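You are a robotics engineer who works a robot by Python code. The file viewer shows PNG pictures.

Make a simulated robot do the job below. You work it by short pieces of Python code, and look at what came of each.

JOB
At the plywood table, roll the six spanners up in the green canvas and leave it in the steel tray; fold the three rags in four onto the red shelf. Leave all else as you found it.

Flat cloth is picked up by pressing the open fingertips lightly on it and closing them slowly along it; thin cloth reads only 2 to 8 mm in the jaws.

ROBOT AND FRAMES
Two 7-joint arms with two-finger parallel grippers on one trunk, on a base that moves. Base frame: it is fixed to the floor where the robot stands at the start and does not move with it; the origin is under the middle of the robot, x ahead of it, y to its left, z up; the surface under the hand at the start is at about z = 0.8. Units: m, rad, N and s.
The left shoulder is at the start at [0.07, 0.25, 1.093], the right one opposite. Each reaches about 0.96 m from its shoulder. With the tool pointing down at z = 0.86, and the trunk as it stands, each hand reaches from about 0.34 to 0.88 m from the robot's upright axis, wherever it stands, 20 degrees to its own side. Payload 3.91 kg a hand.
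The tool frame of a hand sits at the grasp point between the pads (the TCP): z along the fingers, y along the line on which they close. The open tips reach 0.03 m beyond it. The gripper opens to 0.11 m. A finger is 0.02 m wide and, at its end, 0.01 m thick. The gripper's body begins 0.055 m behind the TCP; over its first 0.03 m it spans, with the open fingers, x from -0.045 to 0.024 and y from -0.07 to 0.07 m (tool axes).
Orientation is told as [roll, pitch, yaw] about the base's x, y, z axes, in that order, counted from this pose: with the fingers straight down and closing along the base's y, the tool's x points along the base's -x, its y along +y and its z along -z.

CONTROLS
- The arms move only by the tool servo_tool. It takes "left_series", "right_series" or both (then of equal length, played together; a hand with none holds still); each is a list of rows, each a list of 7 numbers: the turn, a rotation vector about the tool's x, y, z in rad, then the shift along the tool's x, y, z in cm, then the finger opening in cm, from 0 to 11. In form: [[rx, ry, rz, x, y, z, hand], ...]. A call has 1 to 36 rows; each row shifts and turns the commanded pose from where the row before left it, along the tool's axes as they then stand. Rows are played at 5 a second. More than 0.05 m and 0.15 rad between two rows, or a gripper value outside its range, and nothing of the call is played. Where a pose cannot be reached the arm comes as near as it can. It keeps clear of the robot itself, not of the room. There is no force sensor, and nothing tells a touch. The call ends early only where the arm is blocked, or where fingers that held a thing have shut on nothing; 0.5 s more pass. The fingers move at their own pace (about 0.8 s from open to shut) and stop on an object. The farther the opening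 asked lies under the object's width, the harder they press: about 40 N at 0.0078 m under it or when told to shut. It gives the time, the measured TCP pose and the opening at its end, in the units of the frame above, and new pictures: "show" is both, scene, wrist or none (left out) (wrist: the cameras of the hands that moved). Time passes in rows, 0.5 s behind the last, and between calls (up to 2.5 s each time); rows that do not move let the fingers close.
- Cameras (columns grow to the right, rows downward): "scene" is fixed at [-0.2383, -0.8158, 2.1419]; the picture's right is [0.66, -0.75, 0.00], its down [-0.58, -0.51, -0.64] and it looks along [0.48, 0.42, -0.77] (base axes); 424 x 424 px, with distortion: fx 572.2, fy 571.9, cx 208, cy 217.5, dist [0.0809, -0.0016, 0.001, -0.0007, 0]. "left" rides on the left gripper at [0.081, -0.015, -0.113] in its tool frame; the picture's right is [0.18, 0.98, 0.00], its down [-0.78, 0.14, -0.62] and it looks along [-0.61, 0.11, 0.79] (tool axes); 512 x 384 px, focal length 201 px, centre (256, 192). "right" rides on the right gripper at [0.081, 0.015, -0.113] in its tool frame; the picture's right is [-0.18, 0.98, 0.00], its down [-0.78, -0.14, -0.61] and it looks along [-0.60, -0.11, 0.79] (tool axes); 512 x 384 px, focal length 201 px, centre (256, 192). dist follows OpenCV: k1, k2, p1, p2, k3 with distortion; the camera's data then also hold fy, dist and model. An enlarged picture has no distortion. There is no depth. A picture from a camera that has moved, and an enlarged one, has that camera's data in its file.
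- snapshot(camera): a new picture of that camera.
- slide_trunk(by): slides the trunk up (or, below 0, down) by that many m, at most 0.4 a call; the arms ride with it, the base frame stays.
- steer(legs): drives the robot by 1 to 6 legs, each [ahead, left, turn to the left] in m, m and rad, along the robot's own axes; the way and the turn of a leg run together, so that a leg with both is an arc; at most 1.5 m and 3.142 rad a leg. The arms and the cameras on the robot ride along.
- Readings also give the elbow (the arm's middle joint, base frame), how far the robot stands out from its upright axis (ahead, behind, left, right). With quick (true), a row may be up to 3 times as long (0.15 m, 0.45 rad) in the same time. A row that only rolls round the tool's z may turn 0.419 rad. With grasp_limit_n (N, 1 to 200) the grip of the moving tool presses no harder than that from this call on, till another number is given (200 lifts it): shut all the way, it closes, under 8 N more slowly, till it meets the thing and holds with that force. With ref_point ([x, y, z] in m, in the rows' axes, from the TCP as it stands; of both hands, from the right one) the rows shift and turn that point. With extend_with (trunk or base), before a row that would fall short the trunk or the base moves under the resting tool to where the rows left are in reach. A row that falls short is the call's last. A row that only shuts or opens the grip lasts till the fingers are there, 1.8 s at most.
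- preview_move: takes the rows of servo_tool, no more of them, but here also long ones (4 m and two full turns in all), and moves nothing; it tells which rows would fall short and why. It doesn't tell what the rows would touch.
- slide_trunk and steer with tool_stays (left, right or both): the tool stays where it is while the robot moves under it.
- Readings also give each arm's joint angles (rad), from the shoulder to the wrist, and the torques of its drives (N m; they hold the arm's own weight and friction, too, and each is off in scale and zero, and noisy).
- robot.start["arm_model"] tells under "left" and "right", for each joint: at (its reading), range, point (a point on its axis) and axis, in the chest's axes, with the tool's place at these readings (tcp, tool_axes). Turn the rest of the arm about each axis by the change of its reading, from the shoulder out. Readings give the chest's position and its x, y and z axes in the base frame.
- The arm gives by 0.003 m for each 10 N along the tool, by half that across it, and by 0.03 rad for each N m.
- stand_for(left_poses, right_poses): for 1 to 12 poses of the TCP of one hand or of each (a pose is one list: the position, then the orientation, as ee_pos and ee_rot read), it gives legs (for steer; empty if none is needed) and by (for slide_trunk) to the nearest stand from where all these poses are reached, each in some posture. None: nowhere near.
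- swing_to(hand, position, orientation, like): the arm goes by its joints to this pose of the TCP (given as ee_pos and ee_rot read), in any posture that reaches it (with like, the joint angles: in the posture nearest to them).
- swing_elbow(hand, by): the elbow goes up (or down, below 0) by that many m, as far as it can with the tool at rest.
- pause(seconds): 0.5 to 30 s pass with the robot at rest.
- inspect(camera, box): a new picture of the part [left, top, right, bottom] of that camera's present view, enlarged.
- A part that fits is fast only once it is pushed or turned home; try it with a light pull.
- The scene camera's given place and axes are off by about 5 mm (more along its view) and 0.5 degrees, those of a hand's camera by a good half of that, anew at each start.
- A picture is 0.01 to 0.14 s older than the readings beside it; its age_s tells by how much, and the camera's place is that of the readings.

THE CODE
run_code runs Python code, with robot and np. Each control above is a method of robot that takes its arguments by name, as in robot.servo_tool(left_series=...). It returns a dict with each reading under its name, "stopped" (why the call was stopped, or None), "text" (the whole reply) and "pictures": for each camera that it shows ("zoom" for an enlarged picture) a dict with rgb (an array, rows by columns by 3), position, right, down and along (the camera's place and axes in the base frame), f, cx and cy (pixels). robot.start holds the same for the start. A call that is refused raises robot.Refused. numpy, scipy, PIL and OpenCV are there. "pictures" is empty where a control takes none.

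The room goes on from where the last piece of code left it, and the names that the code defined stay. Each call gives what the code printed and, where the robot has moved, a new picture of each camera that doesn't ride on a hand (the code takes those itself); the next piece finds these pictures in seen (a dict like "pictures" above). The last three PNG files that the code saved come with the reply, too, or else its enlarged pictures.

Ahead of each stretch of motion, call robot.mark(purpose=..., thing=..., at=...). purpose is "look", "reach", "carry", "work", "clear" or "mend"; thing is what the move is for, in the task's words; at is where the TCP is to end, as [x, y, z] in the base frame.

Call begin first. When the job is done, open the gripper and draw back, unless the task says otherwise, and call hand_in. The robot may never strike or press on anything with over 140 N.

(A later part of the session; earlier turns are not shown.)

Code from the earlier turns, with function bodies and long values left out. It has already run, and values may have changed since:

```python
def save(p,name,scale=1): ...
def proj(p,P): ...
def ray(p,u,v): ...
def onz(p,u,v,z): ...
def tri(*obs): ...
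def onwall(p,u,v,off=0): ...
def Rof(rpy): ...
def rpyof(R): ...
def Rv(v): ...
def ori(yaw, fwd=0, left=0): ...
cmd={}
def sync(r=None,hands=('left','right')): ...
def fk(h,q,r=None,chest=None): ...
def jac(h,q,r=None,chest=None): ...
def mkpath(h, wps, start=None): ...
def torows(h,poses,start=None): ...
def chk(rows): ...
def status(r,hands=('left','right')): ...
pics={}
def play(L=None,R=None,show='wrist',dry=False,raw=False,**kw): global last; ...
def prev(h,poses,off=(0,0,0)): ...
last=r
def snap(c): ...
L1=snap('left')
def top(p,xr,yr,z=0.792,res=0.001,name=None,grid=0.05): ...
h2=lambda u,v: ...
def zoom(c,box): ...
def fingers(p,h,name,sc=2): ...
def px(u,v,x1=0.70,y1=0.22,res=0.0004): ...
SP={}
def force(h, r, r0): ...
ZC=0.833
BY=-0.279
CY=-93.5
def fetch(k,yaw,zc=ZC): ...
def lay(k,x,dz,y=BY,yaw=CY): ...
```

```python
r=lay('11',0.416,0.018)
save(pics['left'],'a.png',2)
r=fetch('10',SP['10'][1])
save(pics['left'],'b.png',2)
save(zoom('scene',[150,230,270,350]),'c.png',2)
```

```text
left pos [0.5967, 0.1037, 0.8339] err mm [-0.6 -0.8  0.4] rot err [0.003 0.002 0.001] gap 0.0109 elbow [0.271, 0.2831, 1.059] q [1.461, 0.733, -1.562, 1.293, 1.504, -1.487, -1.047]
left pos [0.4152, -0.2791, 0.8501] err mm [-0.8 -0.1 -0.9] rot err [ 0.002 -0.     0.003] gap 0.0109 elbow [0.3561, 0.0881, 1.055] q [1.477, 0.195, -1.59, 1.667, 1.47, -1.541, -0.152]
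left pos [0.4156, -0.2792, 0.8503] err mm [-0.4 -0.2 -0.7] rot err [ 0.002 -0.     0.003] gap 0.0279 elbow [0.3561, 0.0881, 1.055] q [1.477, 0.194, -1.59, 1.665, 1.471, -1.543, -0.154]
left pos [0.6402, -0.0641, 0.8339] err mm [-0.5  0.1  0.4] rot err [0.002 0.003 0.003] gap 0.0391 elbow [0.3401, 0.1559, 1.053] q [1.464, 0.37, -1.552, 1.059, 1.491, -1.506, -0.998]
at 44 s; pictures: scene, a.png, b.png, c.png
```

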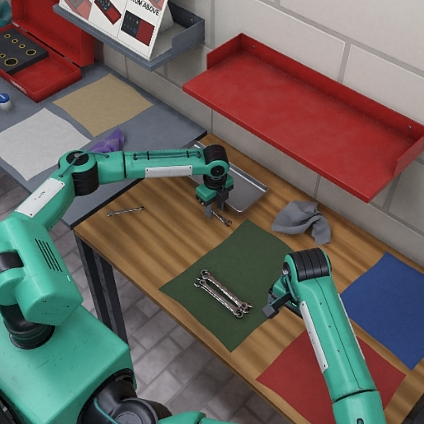

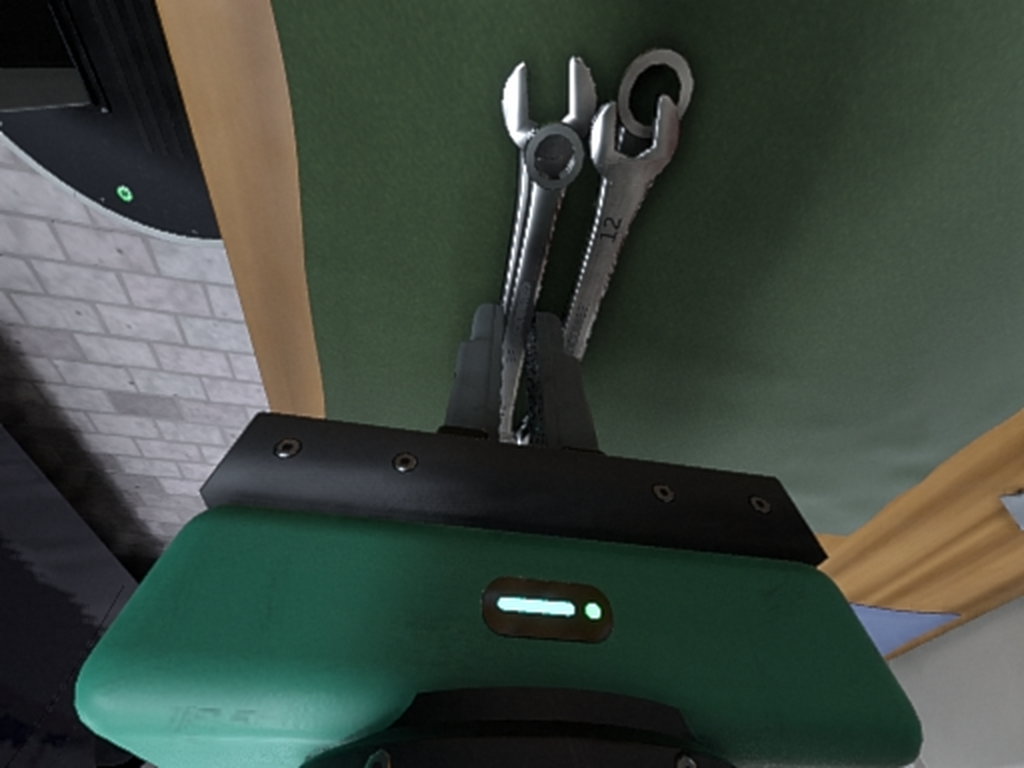

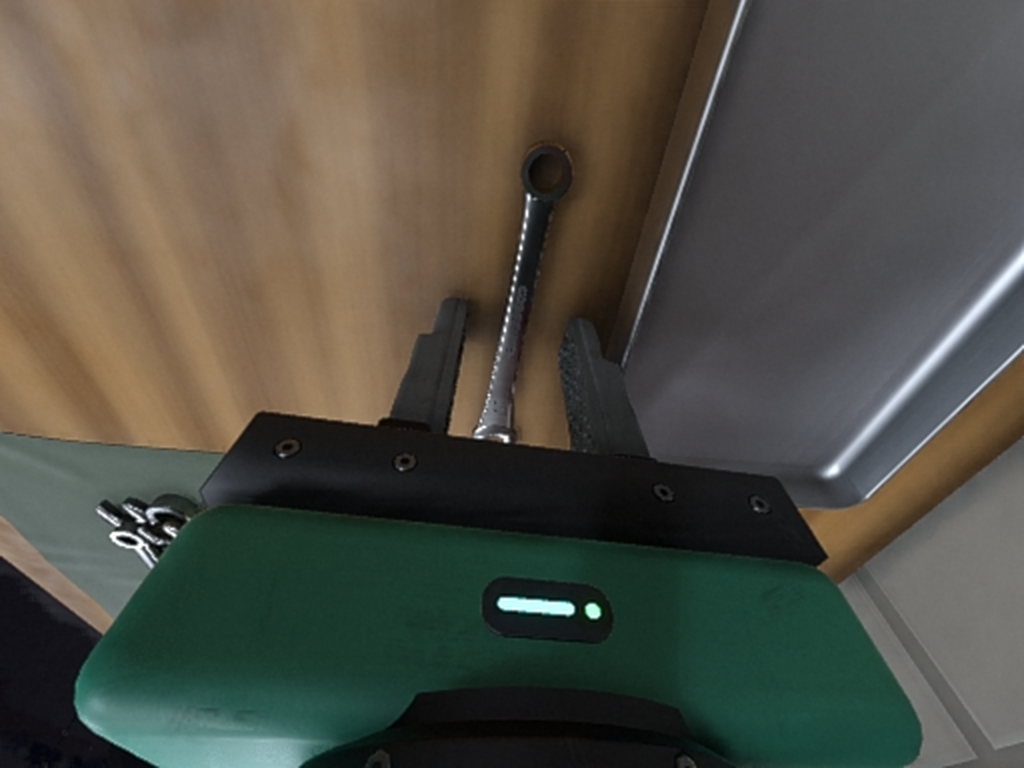

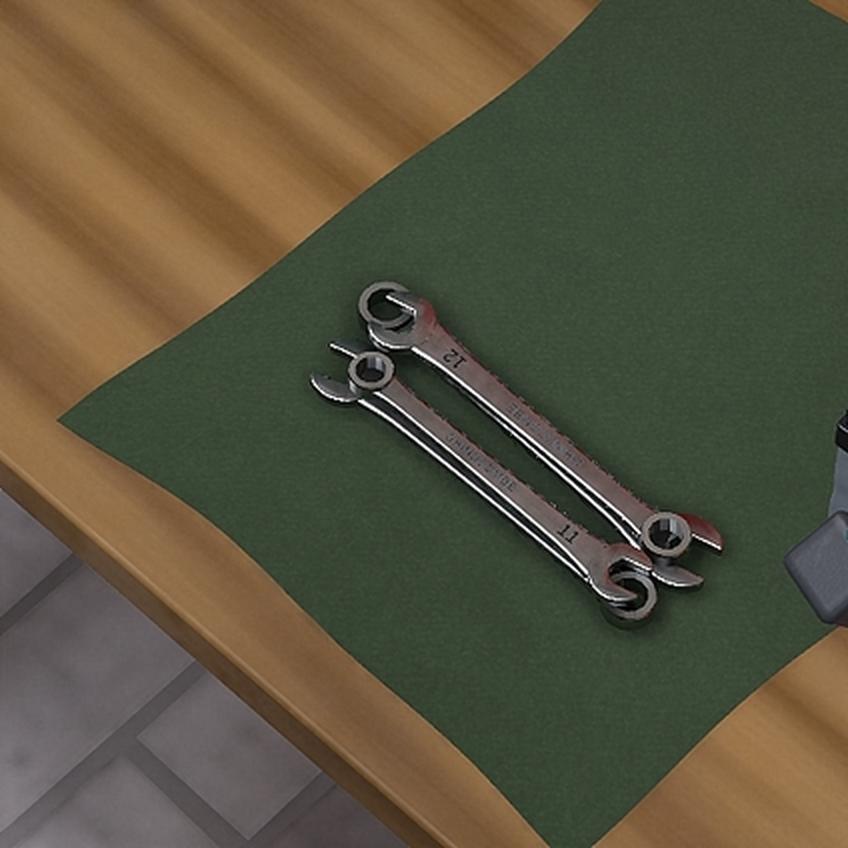

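```python
r=lay('10',0.429,0.021)
save(pics['left'],'a.png',2)
r=fetch('8',SP['8'][1])
save(pics['left'],'b.png',2)
save(zoom('scene',[150,230,270,350]),'c.png',2)
```

```text
left pos [0.6397, -0.0645, 0.8341] err mm [-1.  -0.3  0.6] rot err [0.005 0.001 0.002] gap 0.0099 elbow [0.3399, 0.1569, 1.0529] q [1.464, 0.372, -1.55, 1.065, 1.485, -1.508, -0.995]
left pos [0.4281, -0.2787, 0.8536] err mm [-0.9  0.3 -0.4] rot err [ 0.007 -0.002 -0.005] gap 0.0099 elbow [0.357, 0.0859, 1.0579] q [1.489, 0.19, -1.588, 1.628, 1.482, -1.548, -0.195]
left pos [0.4282, -0.2786, 0.8535] err mm [-0.8  0.4 -0.5] rot err [ 0.007 -0.     0.003] gap 0.0277 elbow [0.357, 0.0859, 1.0579] q [1.489, 0.188, -1.588, 1.628, 1.484, -1.548, -0.187]
left pos [0.463, 0.1437, 0.8334] err mm [-0.5 -0.2 -0.1] rot err [ 0.001  0.002 -0.002] gap 0.0407 elbow [0.1701, 0.3722, 1.063] q [1.449, 1.07, -1.576, 1.785, 1.487, -1.473, 0.108]
at 54 s; pictures: scene, a.png, b.png, c.png
```

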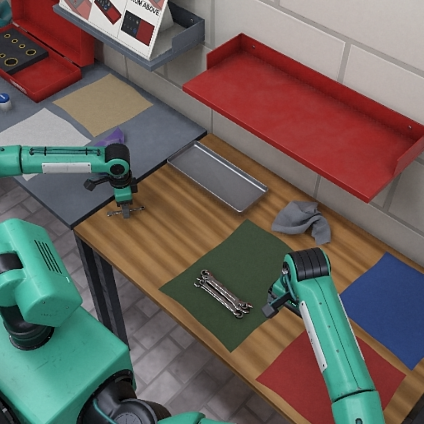

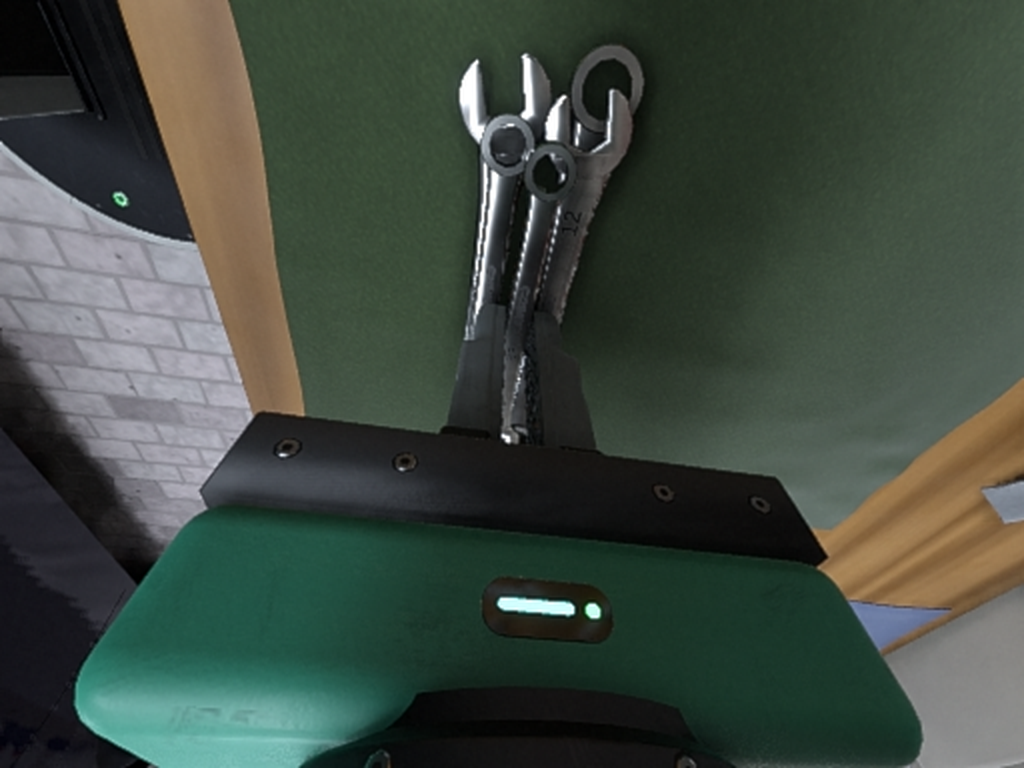

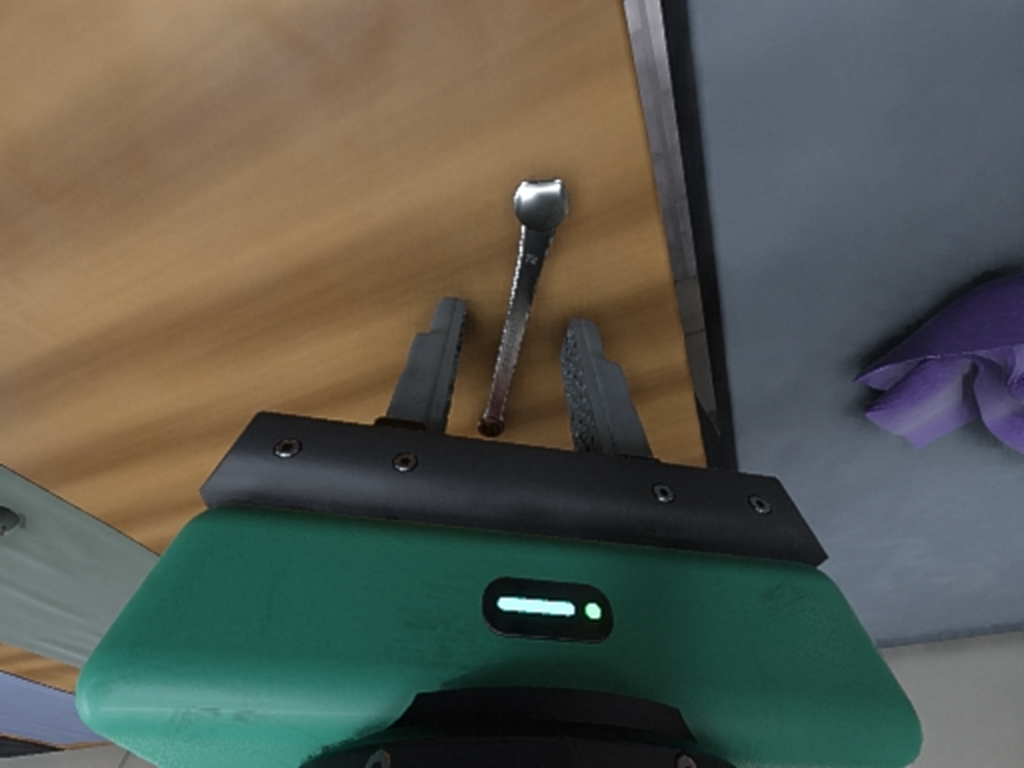

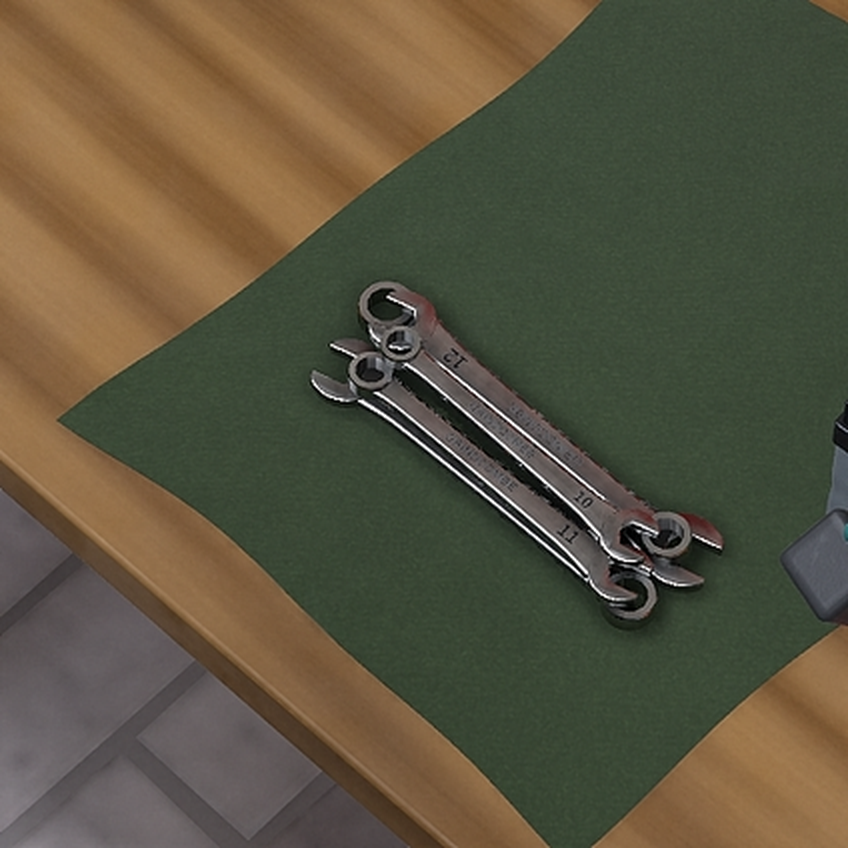

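```python
r=lay('8',0.4175,0.024)
p=cmd['left'][0].copy()
robot.mark(purpose='clear',thing='spanner on the canvas',at=[p[0],p[1],p[2]+0.03])
play(L=[(1,None,None,0.026)],show=None)
WL=[(2,[p[0]-0.002,p[1]+0.004,p[2]+0.025],None,0.03),(5,[0.36,-0.183,0.885],None,None),(5,[0.356,-0.18,0.846],None,None)]
WR=[(8,[0.35,-0.42,0.92],ori(-64),0.045),(4,[0.343,-0.37,0.846],ori(CY),0.03)]
r=play(L=WL,R=WR,dry=True)
```

```text
left pos [0.4627, 0.1438, 0.8337] err mm [-0.8 -0.1  0.2] rot err [ 0.001 -0.001 -0.002] gap 0.0078 elbow [0.1688, 0.372, 1.0629] q [1.447, 1.072, -1.574, 1.789, 1.484, -1.471, 0.108]
left pos [0.4171, -0.2785, 0.8561] err mm [-0.4  0.5 -0.9] rot err [ 0.005 -0.003  0.003] gap 0.0078 elbow [0.3571, 0.088, 1.06] q [1.497, 0.195, -1.592, 1.667, 1.489, -1.546, -0.154]
left pos [0.4173, -0.2786, 0.8562] err mm [-0.2  0.4 -0.8] rot err [ 0.005 -0.002 -0.005] gap 0.0256 elbow [0.3571, 0.088, 1.06] q [1.497, 0.195, -1.592, 1.665, 1.491, -1.546, -0.164]
12 {'left_series': (np.float64(0.0), np.float64(3.05)), 'right_series': (np.float64(0.139), np.float64(2.31))}
every row is in reach
at 62 s; pictures: scene
```

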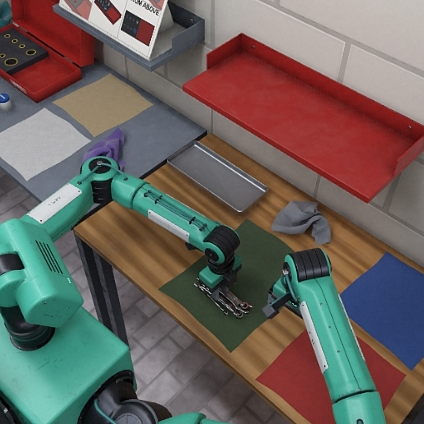

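```python
robot.mark(purpose='reach',thing='near edge of the green canvas',at=[0.356,-0.18,0.833])
r=play(L=WL,R=WR)
top(pics['left'],(0.27,0.52),(-0.32,-0.08),z=0.804,res=0.0003,name='a.png',grid=0.02)
top(pics['right'],(0.27,0.52),(-0.48,-0.24),z=0.802,res=0.0003,name='b.png',grid=0.02)
save(pics['right'],'c.png',2)
```

```text
left pos [0.3553, -0.1794, 0.8453] err mm [-0.7  0.6 -0.7] rot err [ 0.007 -0.002  0.003] gap 0.0296 elbow [0.328, 0.189, 1.0541] q [1.475, 0.459, -1.611, 2.016, 1.452, -1.539, -0.066]
right pos [0.3421, -0.3711, 0.8472] err mm [-0.9 -1.1  1.2] rot err [ 0.004 -0.003 -0.   ] gap 0.03 elbow [0.268, -0.7241, 1.1311] q [1.724, 0.733, -1.897, 2.182, -1.613, 1.318, -0.077]
at 65 s; pictures: scene, a.png, b.png, c.png
```

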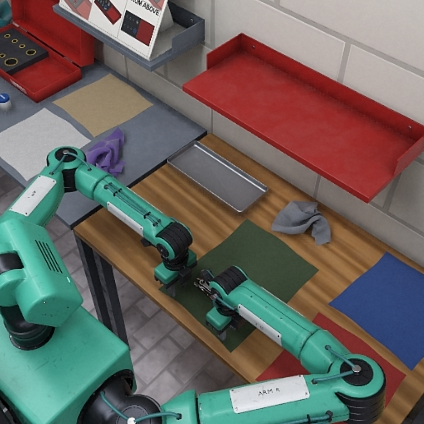

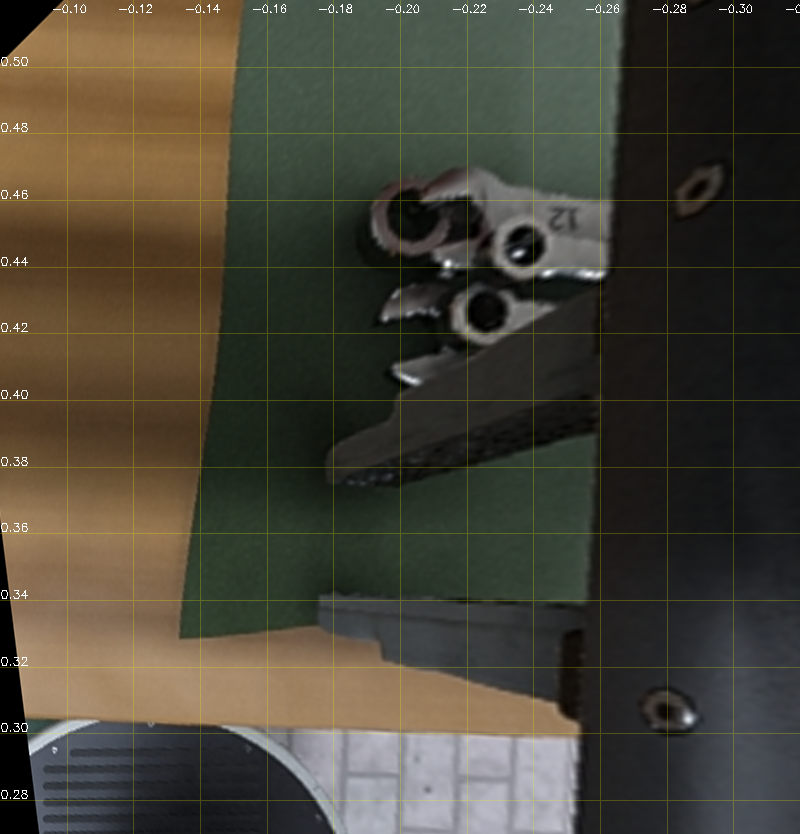

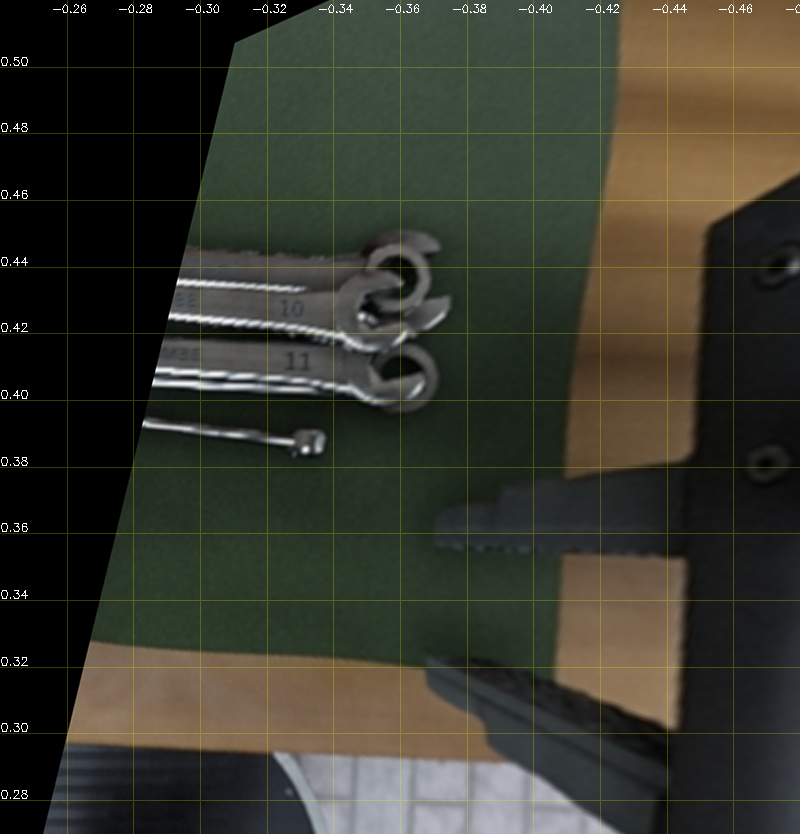

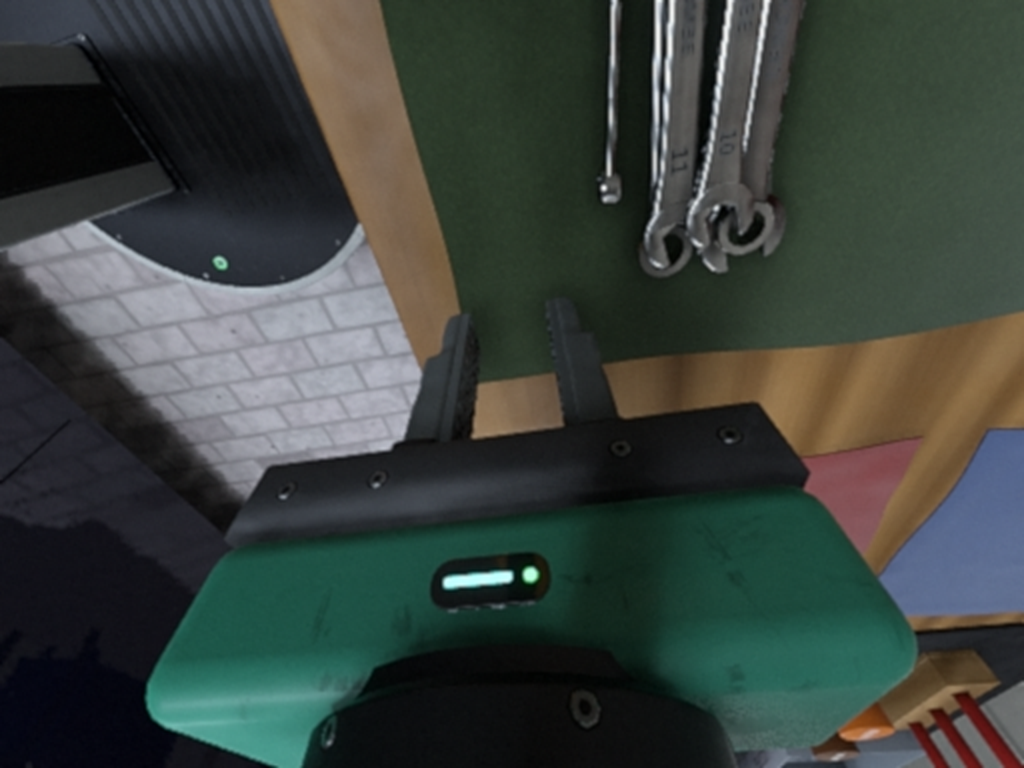

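```python
cmd['right'][0]=cmd['right'][0]+np.array([-0.0005,-0.001,0.0012])
r0=last
r=play(L=[(3,[0.356,-0.18,0.8325],None,None)],R=[(3,[0.343,-0.37,0.8325],None,None)])
print(force('left',r,r0),force('right',r,r0))
save(zoom('left',[190,110,330,215]),'a.png',2);save(zoom('right',[190,110,330,215]),'b.png',2)
```

```text
left pos [0.3551, -0.1793, 0.8334] err mm [-0.9  0.7  0.9] rot err [ 0.005 -0.001  0.004] gap 0.0296 elbow [0.3268, 0.189, 1.0461] q [1.456, 0.459, -1.623, 2.011, 1.428, -1.525, -0.07]
right pos [0.3427, -0.3705, 0.8322] err mm [-0.3 -0.5 -0.3] rot err [ 0.004 -0.003 -0.   ] gap 0.03 elbow [0.2712, -0.7209, 1.1221] q [1.698, 0.726, -1.911, 2.171, -1.646, 1.302, -0.072]
[ 0.4  1.  -3.2] [ 0.2  1.9 -1. ]
at 67 s; pictures: scene, a.png, b.png
```

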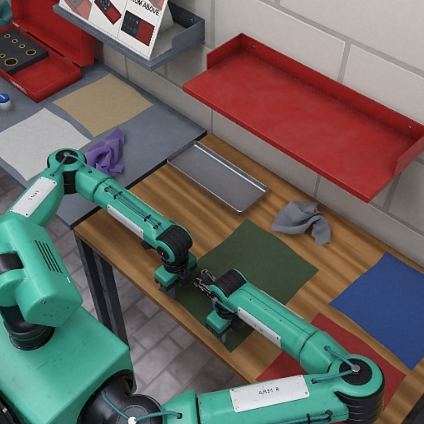

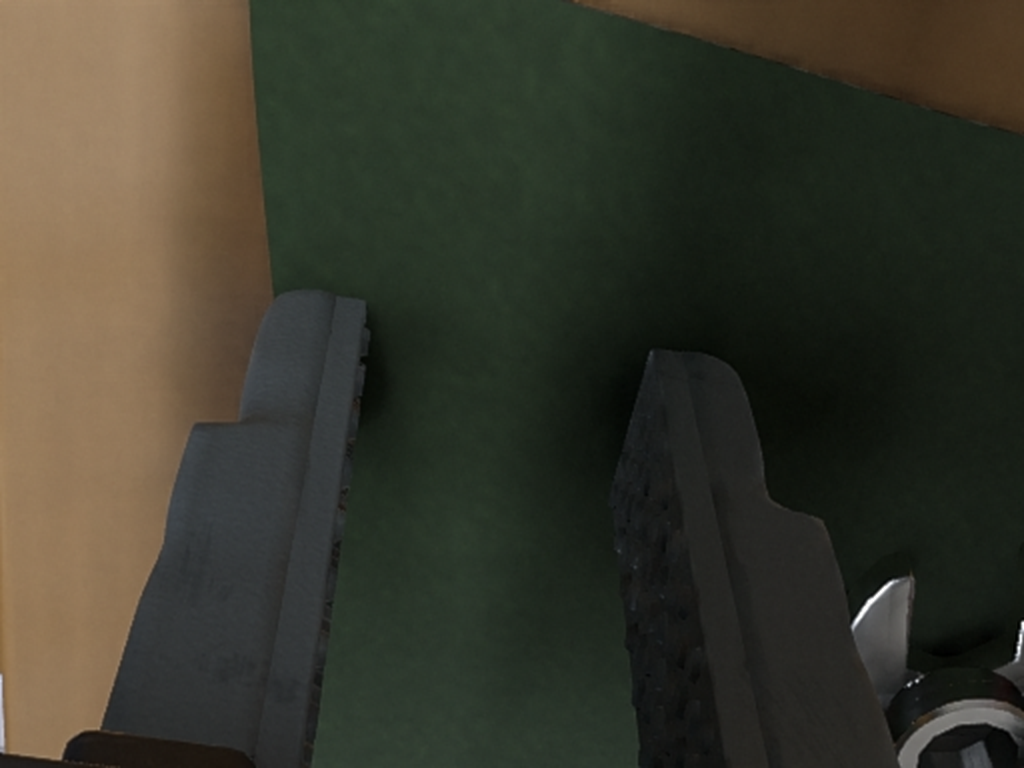

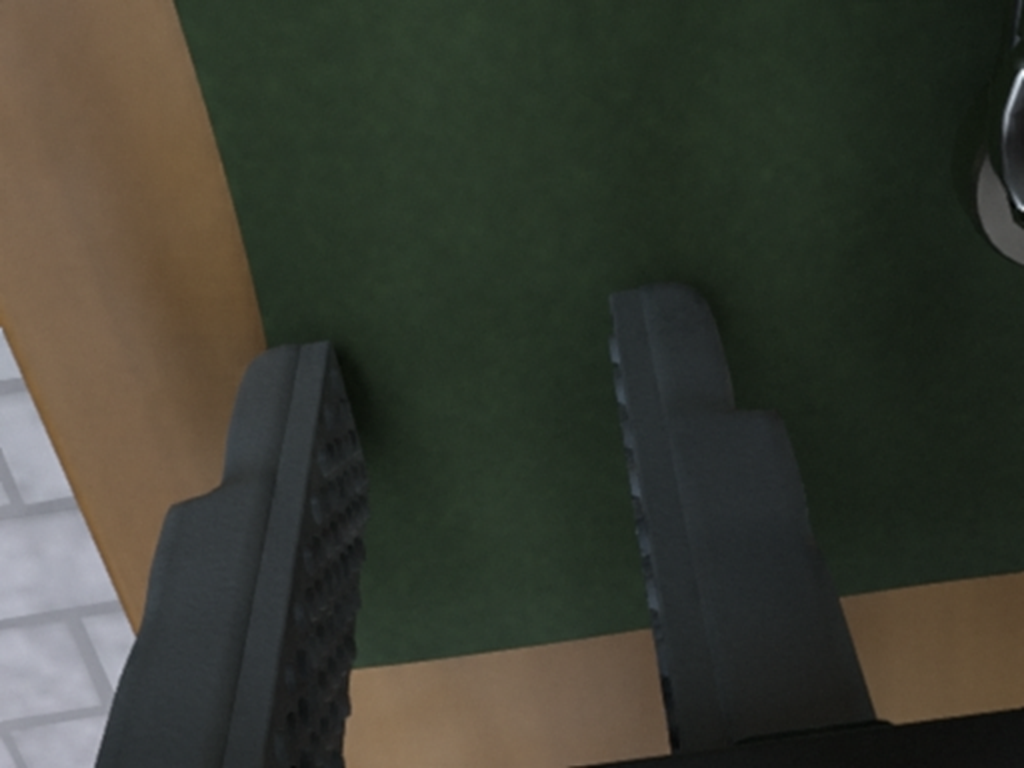

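```python
r=play(R=[(1,[0.343,-0.37,0.8295],None,None)],show=None)
print(force('right',r,r0))
dz=r['right_ee_pos'][2]-0.8295
zr=0.8295 if dz>0.0008 else 0.827
robot.mark(purpose='work',thing='pinch the near edge of the green canvas',at=[0.366,-0.18,0.8325])
if zr<0.829:
    r=play(R=[(1,[0.343,-0.37,zr],None,None)],show=None);print(force('right',r,r0))
r=play(L=[(5,[0.364,-0.1805,0.8322],None,0.012),(2,[0.368,-0.1807,0.8322],None,0.0),(2,None,None,None)],
       R=[(5,[0.351,-0.3705,zr],None,0.012),(2,[0.355,-0.3707,zr],None,0.0),(2,None,None,None)],grasp_limit_n=40)
save(zoom('left',[160,60,360,210]),'a.png',2);save(zoom('right',[160,60,360,210]),'b.png',2);save(zoom('scene',[140,240,260,360]),'c.png',2)
```

```text
right pos [0.3419, -0.3708, 0.8301] err mm [-1.1 -0.8  0.6] rot err [ 0.004 -0.003 -0.   ] gap 0.03 elbow [0.2709, -0.7222, 1.121] q [1.693, 0.728, -1.913, 2.171, -1.651, 1.3, -0.072]
[ 0.1  2.2 -1.9]
right pos [0.3419, -0.3707, 0.83] err mm [-1.1 -0.7  3. ] rot err [ 0.004 -0.003  0.002] gap 0.03 elbow [0.2708, -0.7209, 1.1211] q [1.693, 0.726, -1.913, 2.169, -1.649, 1.3, -0.072]
[ 0.7  4.  -6.9]
left pos [0.3669, -0.18, 0.8336] err mm [-1.1  0.7  1.4] rot err [ 0.     0.003 -0.004] gap 0.0017 elbow [0.3271, 0.188, 1.046] q [1.454, 0.456, -1.618, 1.972, 1.436, -1.522, -0.113]
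right pos [0.3542, -0.3701, 0.8297] err mm [-0.8  0.6  2.7] rot err [0.    0.002 0.002] gap 0.0017 elbow [0.273, -0.7191, 1.1198] q [1.689, 0.717, -1.908, 2.131, -1.634, 1.304, -0.106]
at 70 s; pictures: scene, a.png, b.png, c.png
```

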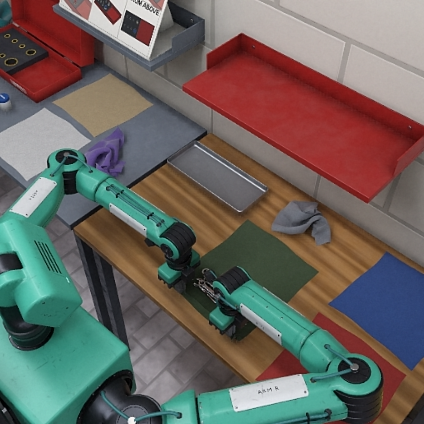

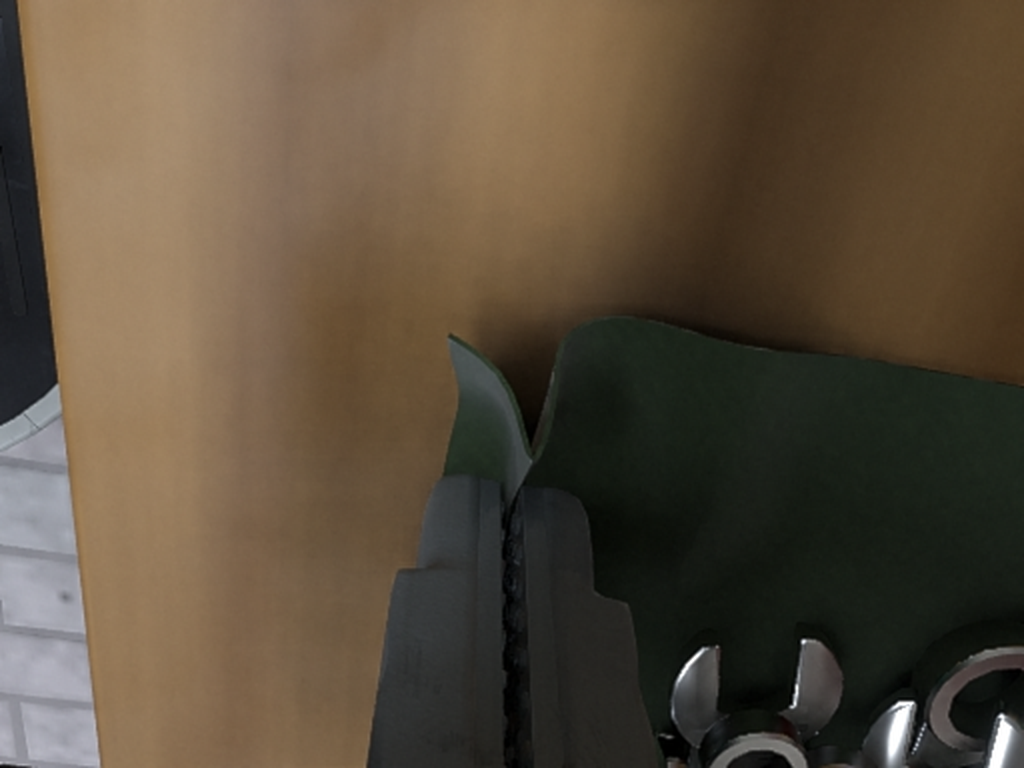

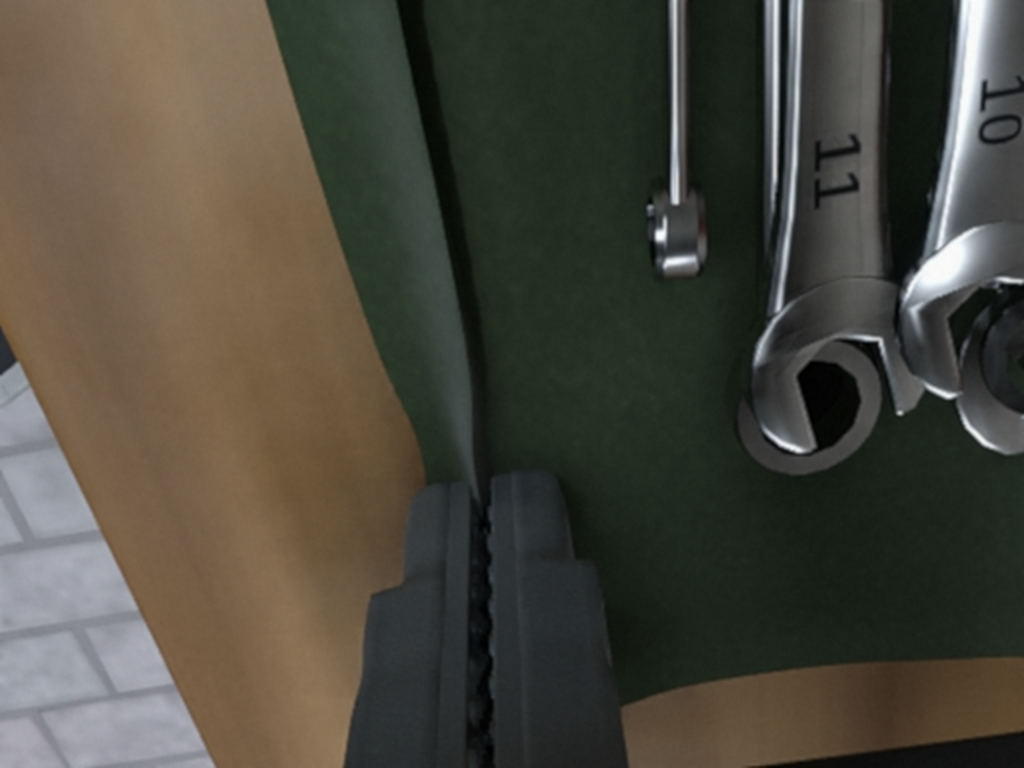

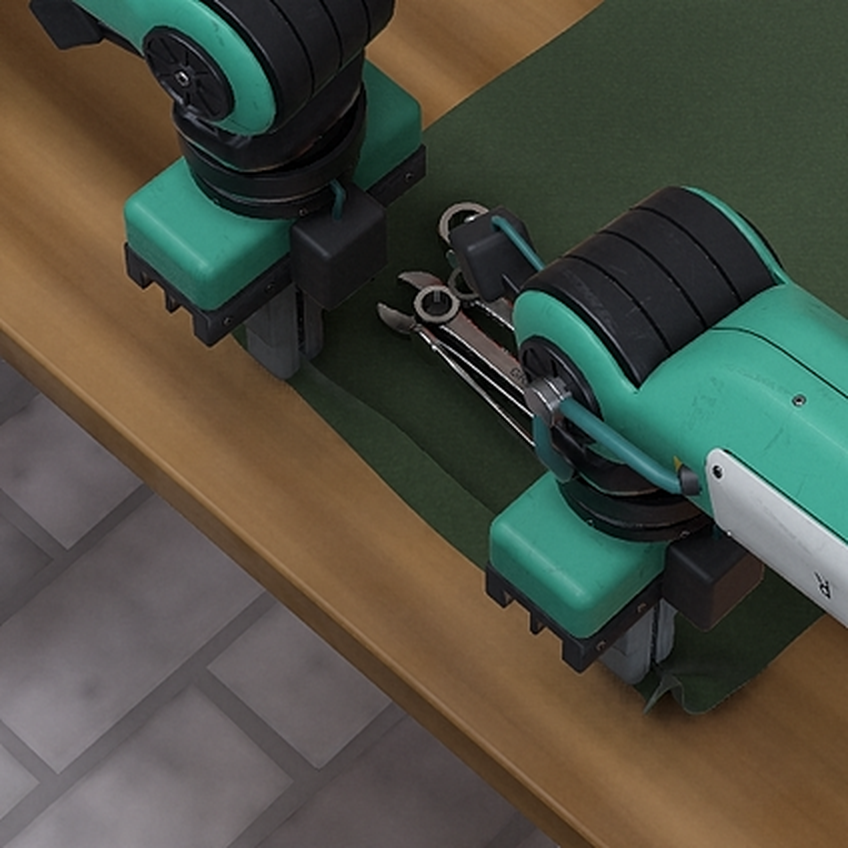

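```python
TZ={'left':0.8032,'right':0.7997}
def tip(h,x,y,hz,R):  # TCP for a fingertip point hz above the table
    return np.array([x,y,TZ[h]+hz])-0.03*R[:,2]
def tw(h,n,x,y,hz,R,g=None): return (n,tip(h,x,y,hz,R),R,g)
def flap(h,xh,y):
    return [tw(h,2,xh-0.032,y,0.022,ori(CY,-6)),tw(h,3,xh-0.008,y-0.001,0.039,ori(CY,-22)),tw(h,3,xh+0.021,y-0.003,0.037,ori(CY,-40))]
WL=flap('left',0.406,-0.181);WR=flap('right',0.394,-0.371)
robot.mark(purpose='work',thing='roll the near edge of the green canvas over the spanners',at=list(WL[-1][1]))
r=play(L=WL,R=WR,dry=True)
r=play(L=WL,R=WR)
save(zoom('left',[110,20,410,245]),'a.png',2);save(zoom('right',[110,20,410,245]),'b.png',2);save(zoom('scene',[150,230,270,350]),'c.png',2)
```

```text
8 {'left_series': (np.float64(0.105), np.float64(1.37)), 'right_series': (np.float64(0.105), np.float64(1.48))}
every row is in reach
left pos [0.4459, -0.1836, 0.8635] err mm [-0.4  0.4  0.3] rot err [ 0.002  0.001 -0.   ] gap 0.0017 elbow [0.3501, 0.1179, 1.0441] q [1.459, 0.271, -1.593, 1.274, 2.08, -1.854, -0.559]
right pos [0.4337, -0.3741, 0.8601] err mm [-0.6 -0.1  0.4] rot err [ 0.006 -0.004  0.002] gap 0.0019 elbow [0.3178, -0.65, 1.095] q [1.604, 0.517, -1.827, 1.456, -0.967, 1.761, -0.599]
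at 72 s; pictures: scene, a.png, b.png, c.png
```

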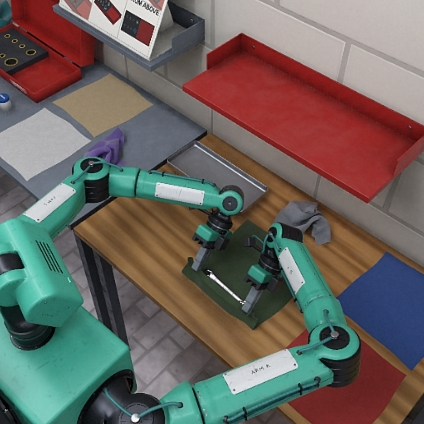

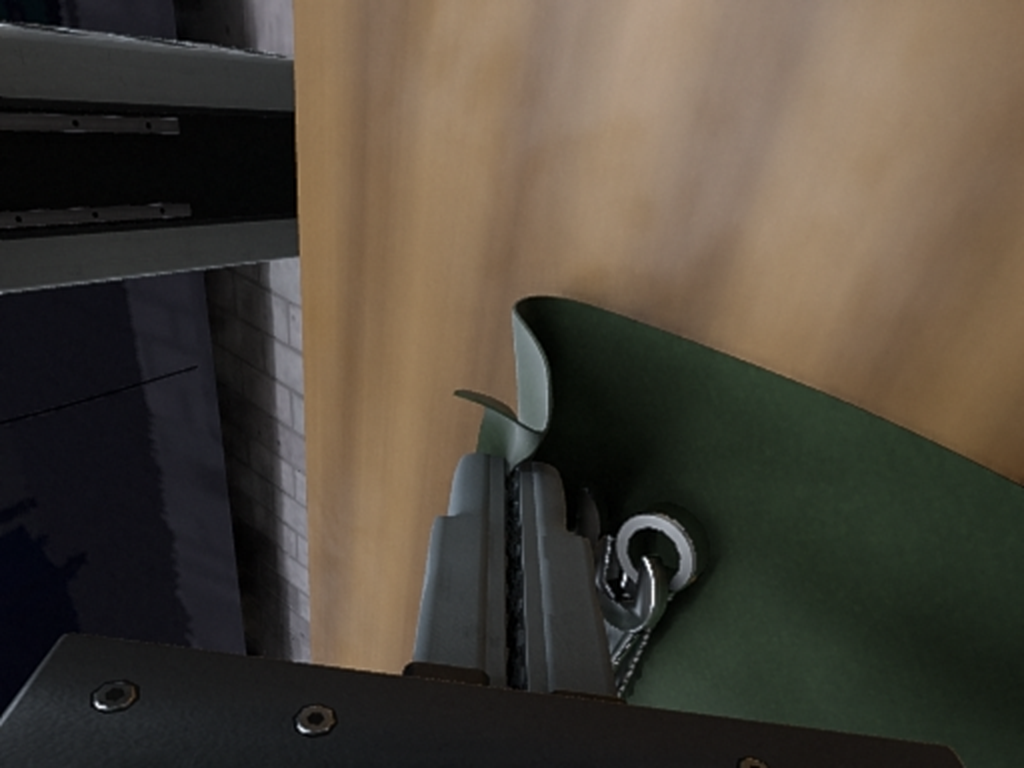

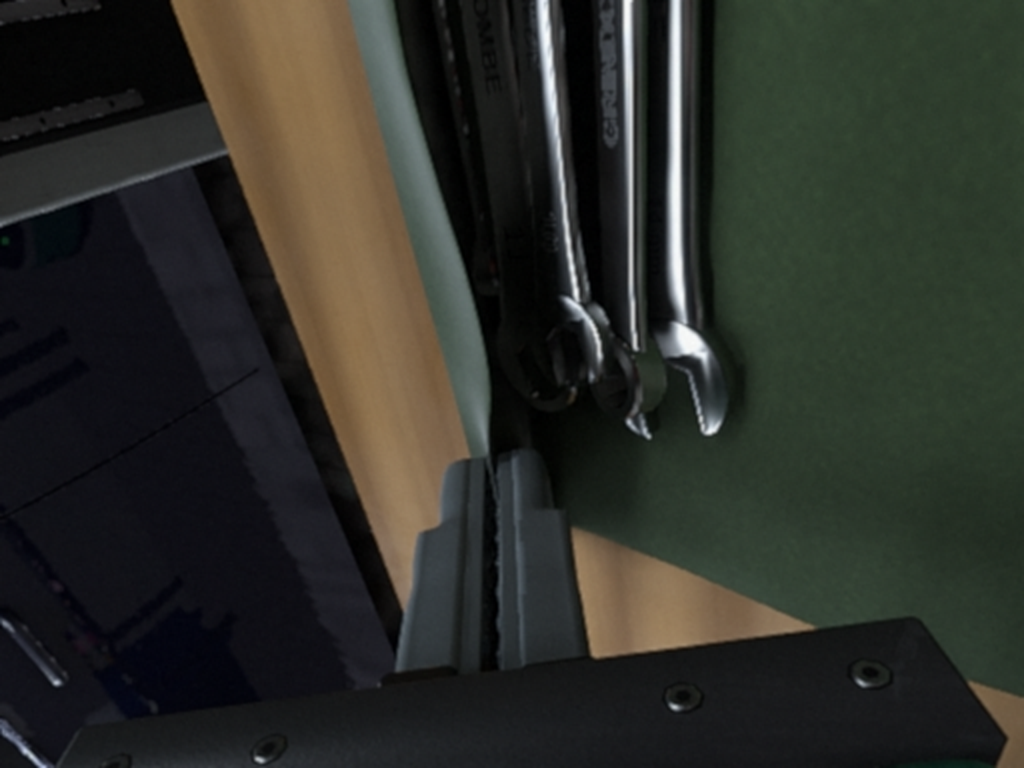

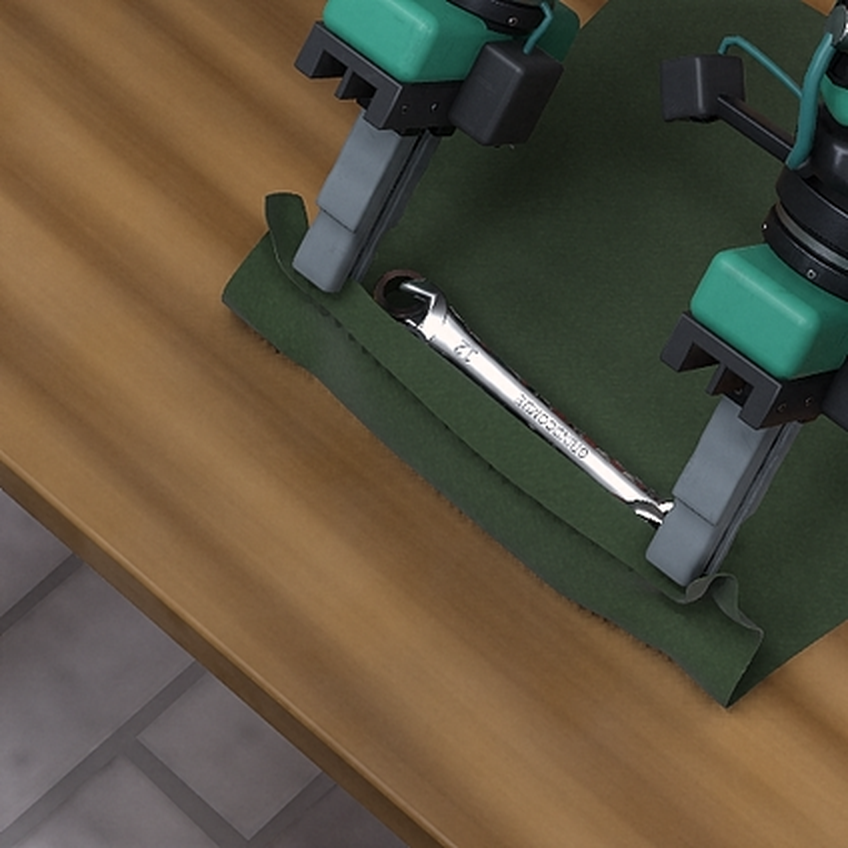

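```python
def flap2(h,xh,y):
    return [tw(h,2,xh+0.04,y-0.004,0.041,ori(CY,-43)),tw(h,2,xh+0.056,y-0.005,0.038,ori(CY,-45))]
r=play(L=flap2('left',0.406,-0.181),R=flap2('right',0.394,-0.371))
save(zoom('left',[110,20,410,245]),'a.png',2);save(zoom('right',[110,20,410,245]),'b.png',2);save(zoom('scene',[150,230,270,350]),'c.png',2)
```

```text
left pos [0.4828, -0.1857, 0.8622] err mm [-0.4  0.3 -0.2] rot err [ 0.006 -0.003  0.001] gap 0.0017 elbow [0.359, 0.0781, 1.0628] q [1.513, 0.169, -1.726, 1.026, 2.203, -1.909, -0.714]
right pos [0.471, -0.3756, 0.8594] err mm [-0.2  0.4  0.5] rot err [ 0.001 -0.003  0.001] gap 0.0019 elbow [0.333, -0.617, 1.085] q [1.574, 0.424, -1.831, 1.23, -0.929, 1.883, -0.698]
at 74 s; pictures: scene, a.png, b.png, c.png
```

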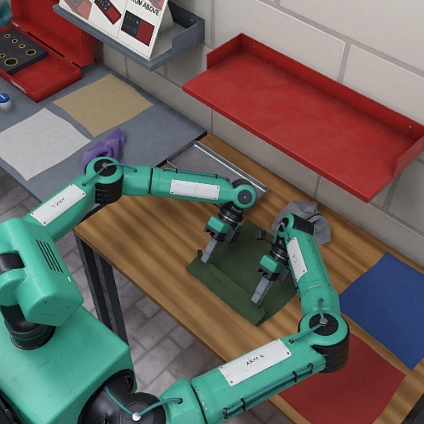

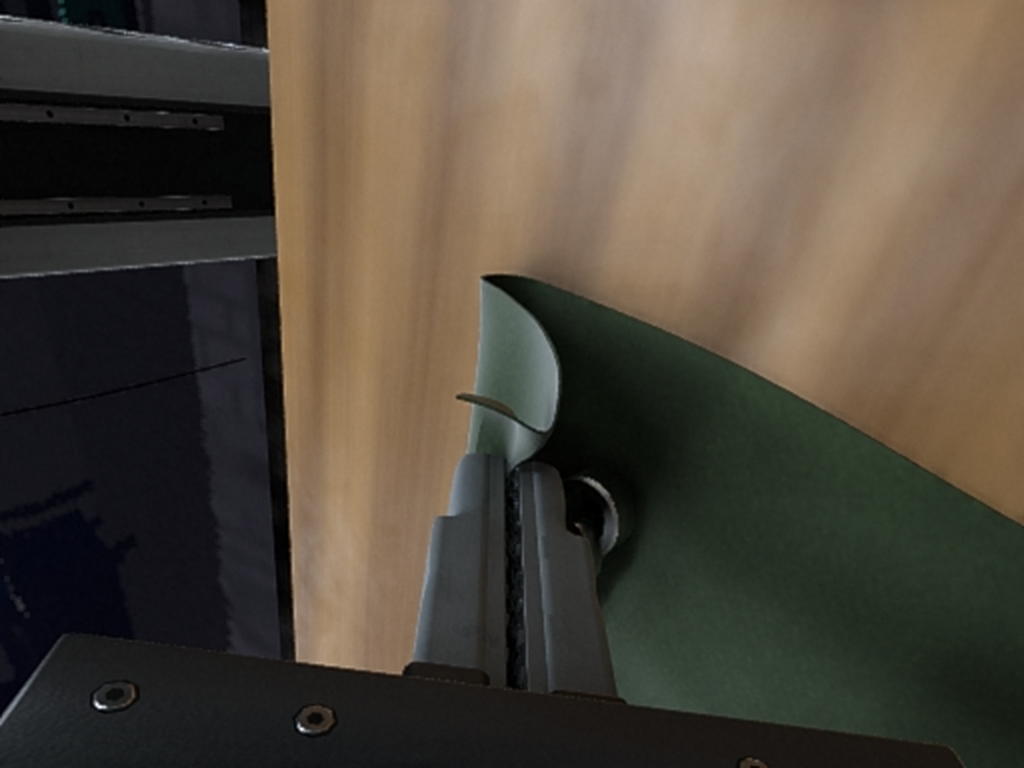

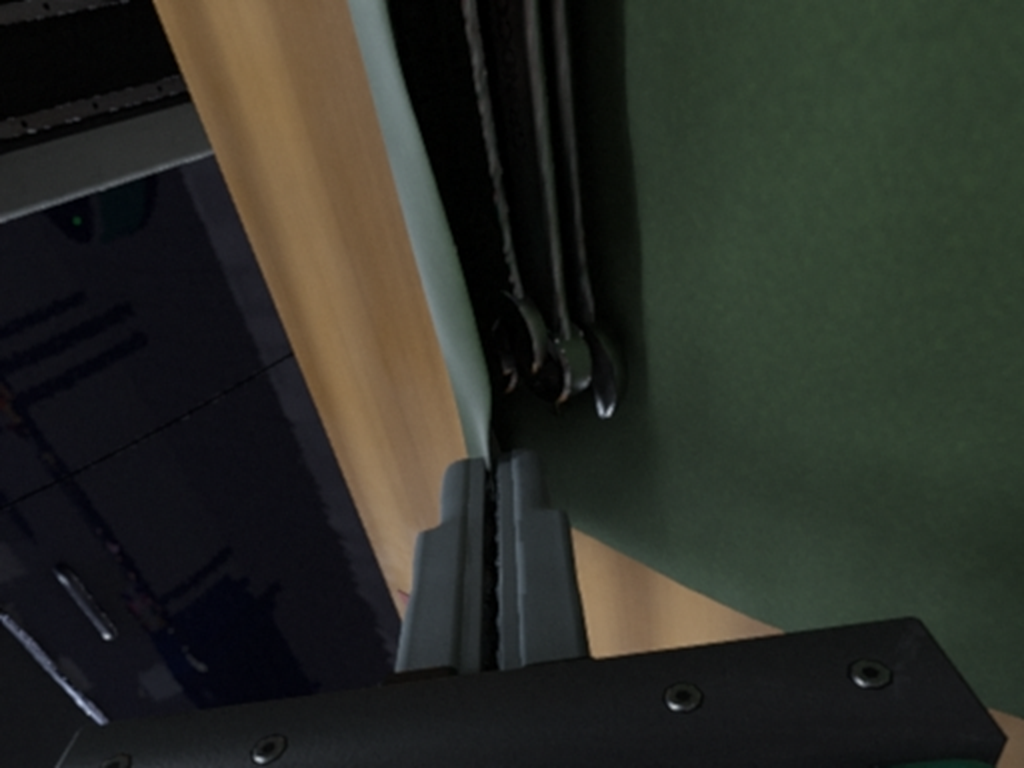

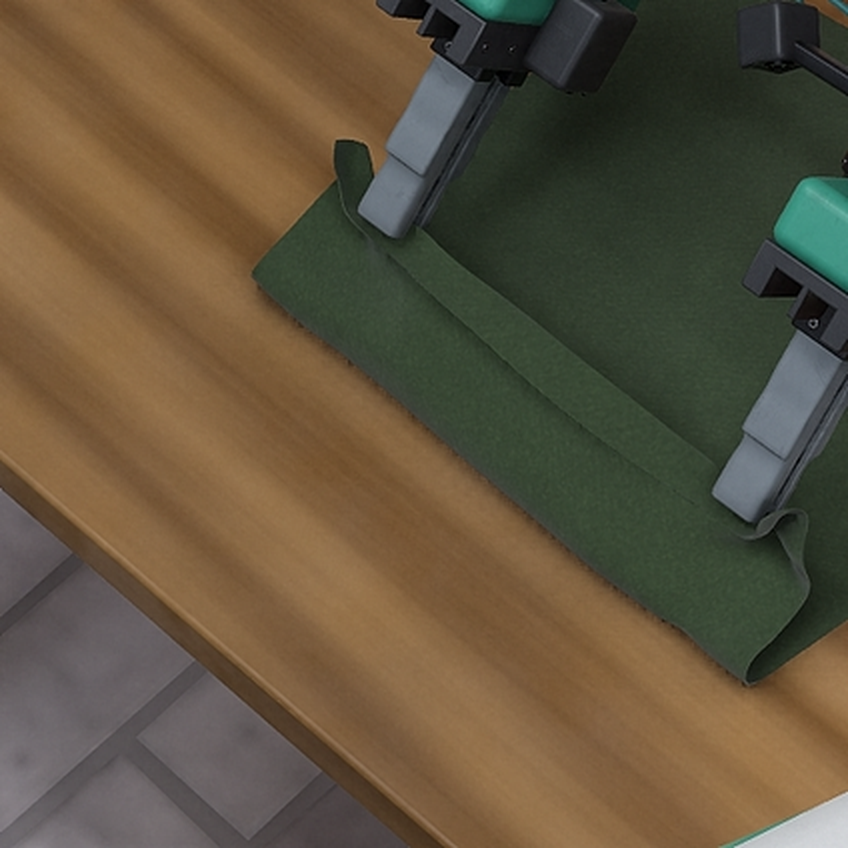

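```python
def rel(h,xh,y,xf,yf):
    return [tw(h,2,xh+0.064,y-0.005,0.038,ori(CY,-45),0.024),tw(h,3,xh+0.105,y-0.008,0.03,ori(CY,-36),0.03),tw(h,3,xh+0.18,y-0.013,0.05,ori(CY,-16)),tw(h,4,xf,yf,0.014,ori(CY))]
WL=rel('left',0.406,-0.181,0.664,-0.2);WR=rel('right',0.394,-0.371,0.654,-0.39)
robot.mark(purpose='reach',thing='far edge of the green canvas',at=list(WL[-1][1]))
r=play(L=WL,R=WR,dry=True)
assert 'every row' in r['text']
r=play(L=WL,R=WR)
top(pics['left'],(0.38,0.74),(-0.32,-0.08),z=0.803,res=0.0004,name='a.png',grid=0.02)
top(pics['right'],(0.38,0.74),(-0.50,-0.26),z=0.80,res=0.0004,name='b.png',grid=0.02)
save(zoom('scene',[150,210,290,350]),'c.png',2)
```

```text
12 {'left_series': (np.float64(0.116), np.float64(2.66)), 'right_series': (np.float64(0.116), np.float64(2.65))}
every row is in reach
left pos [0.6643, -0.2, 0.8469] err mm [ 0.3  0.  -0.3] rot err [-0.    -0.     0.002] gap 0.0307 elbow [0.362, 0.0168, 1.0919] q [1.592, 0.014, -1.82, 0.714, 1.773, -1.419, -0.948]
right pos [0.6538, -0.3907, 0.8443] err mm [-0.2 -0.7  0.6] rot err [-0.002  0.004  0.004] gap 0.0309 elbow [0.343, -0.588, 1.106] q [1.632, 0.347, -1.857, 1.005, -1.379, 1.377, -0.883]
at 78 s; pictures: scene, a.png, b.png, c.png
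```

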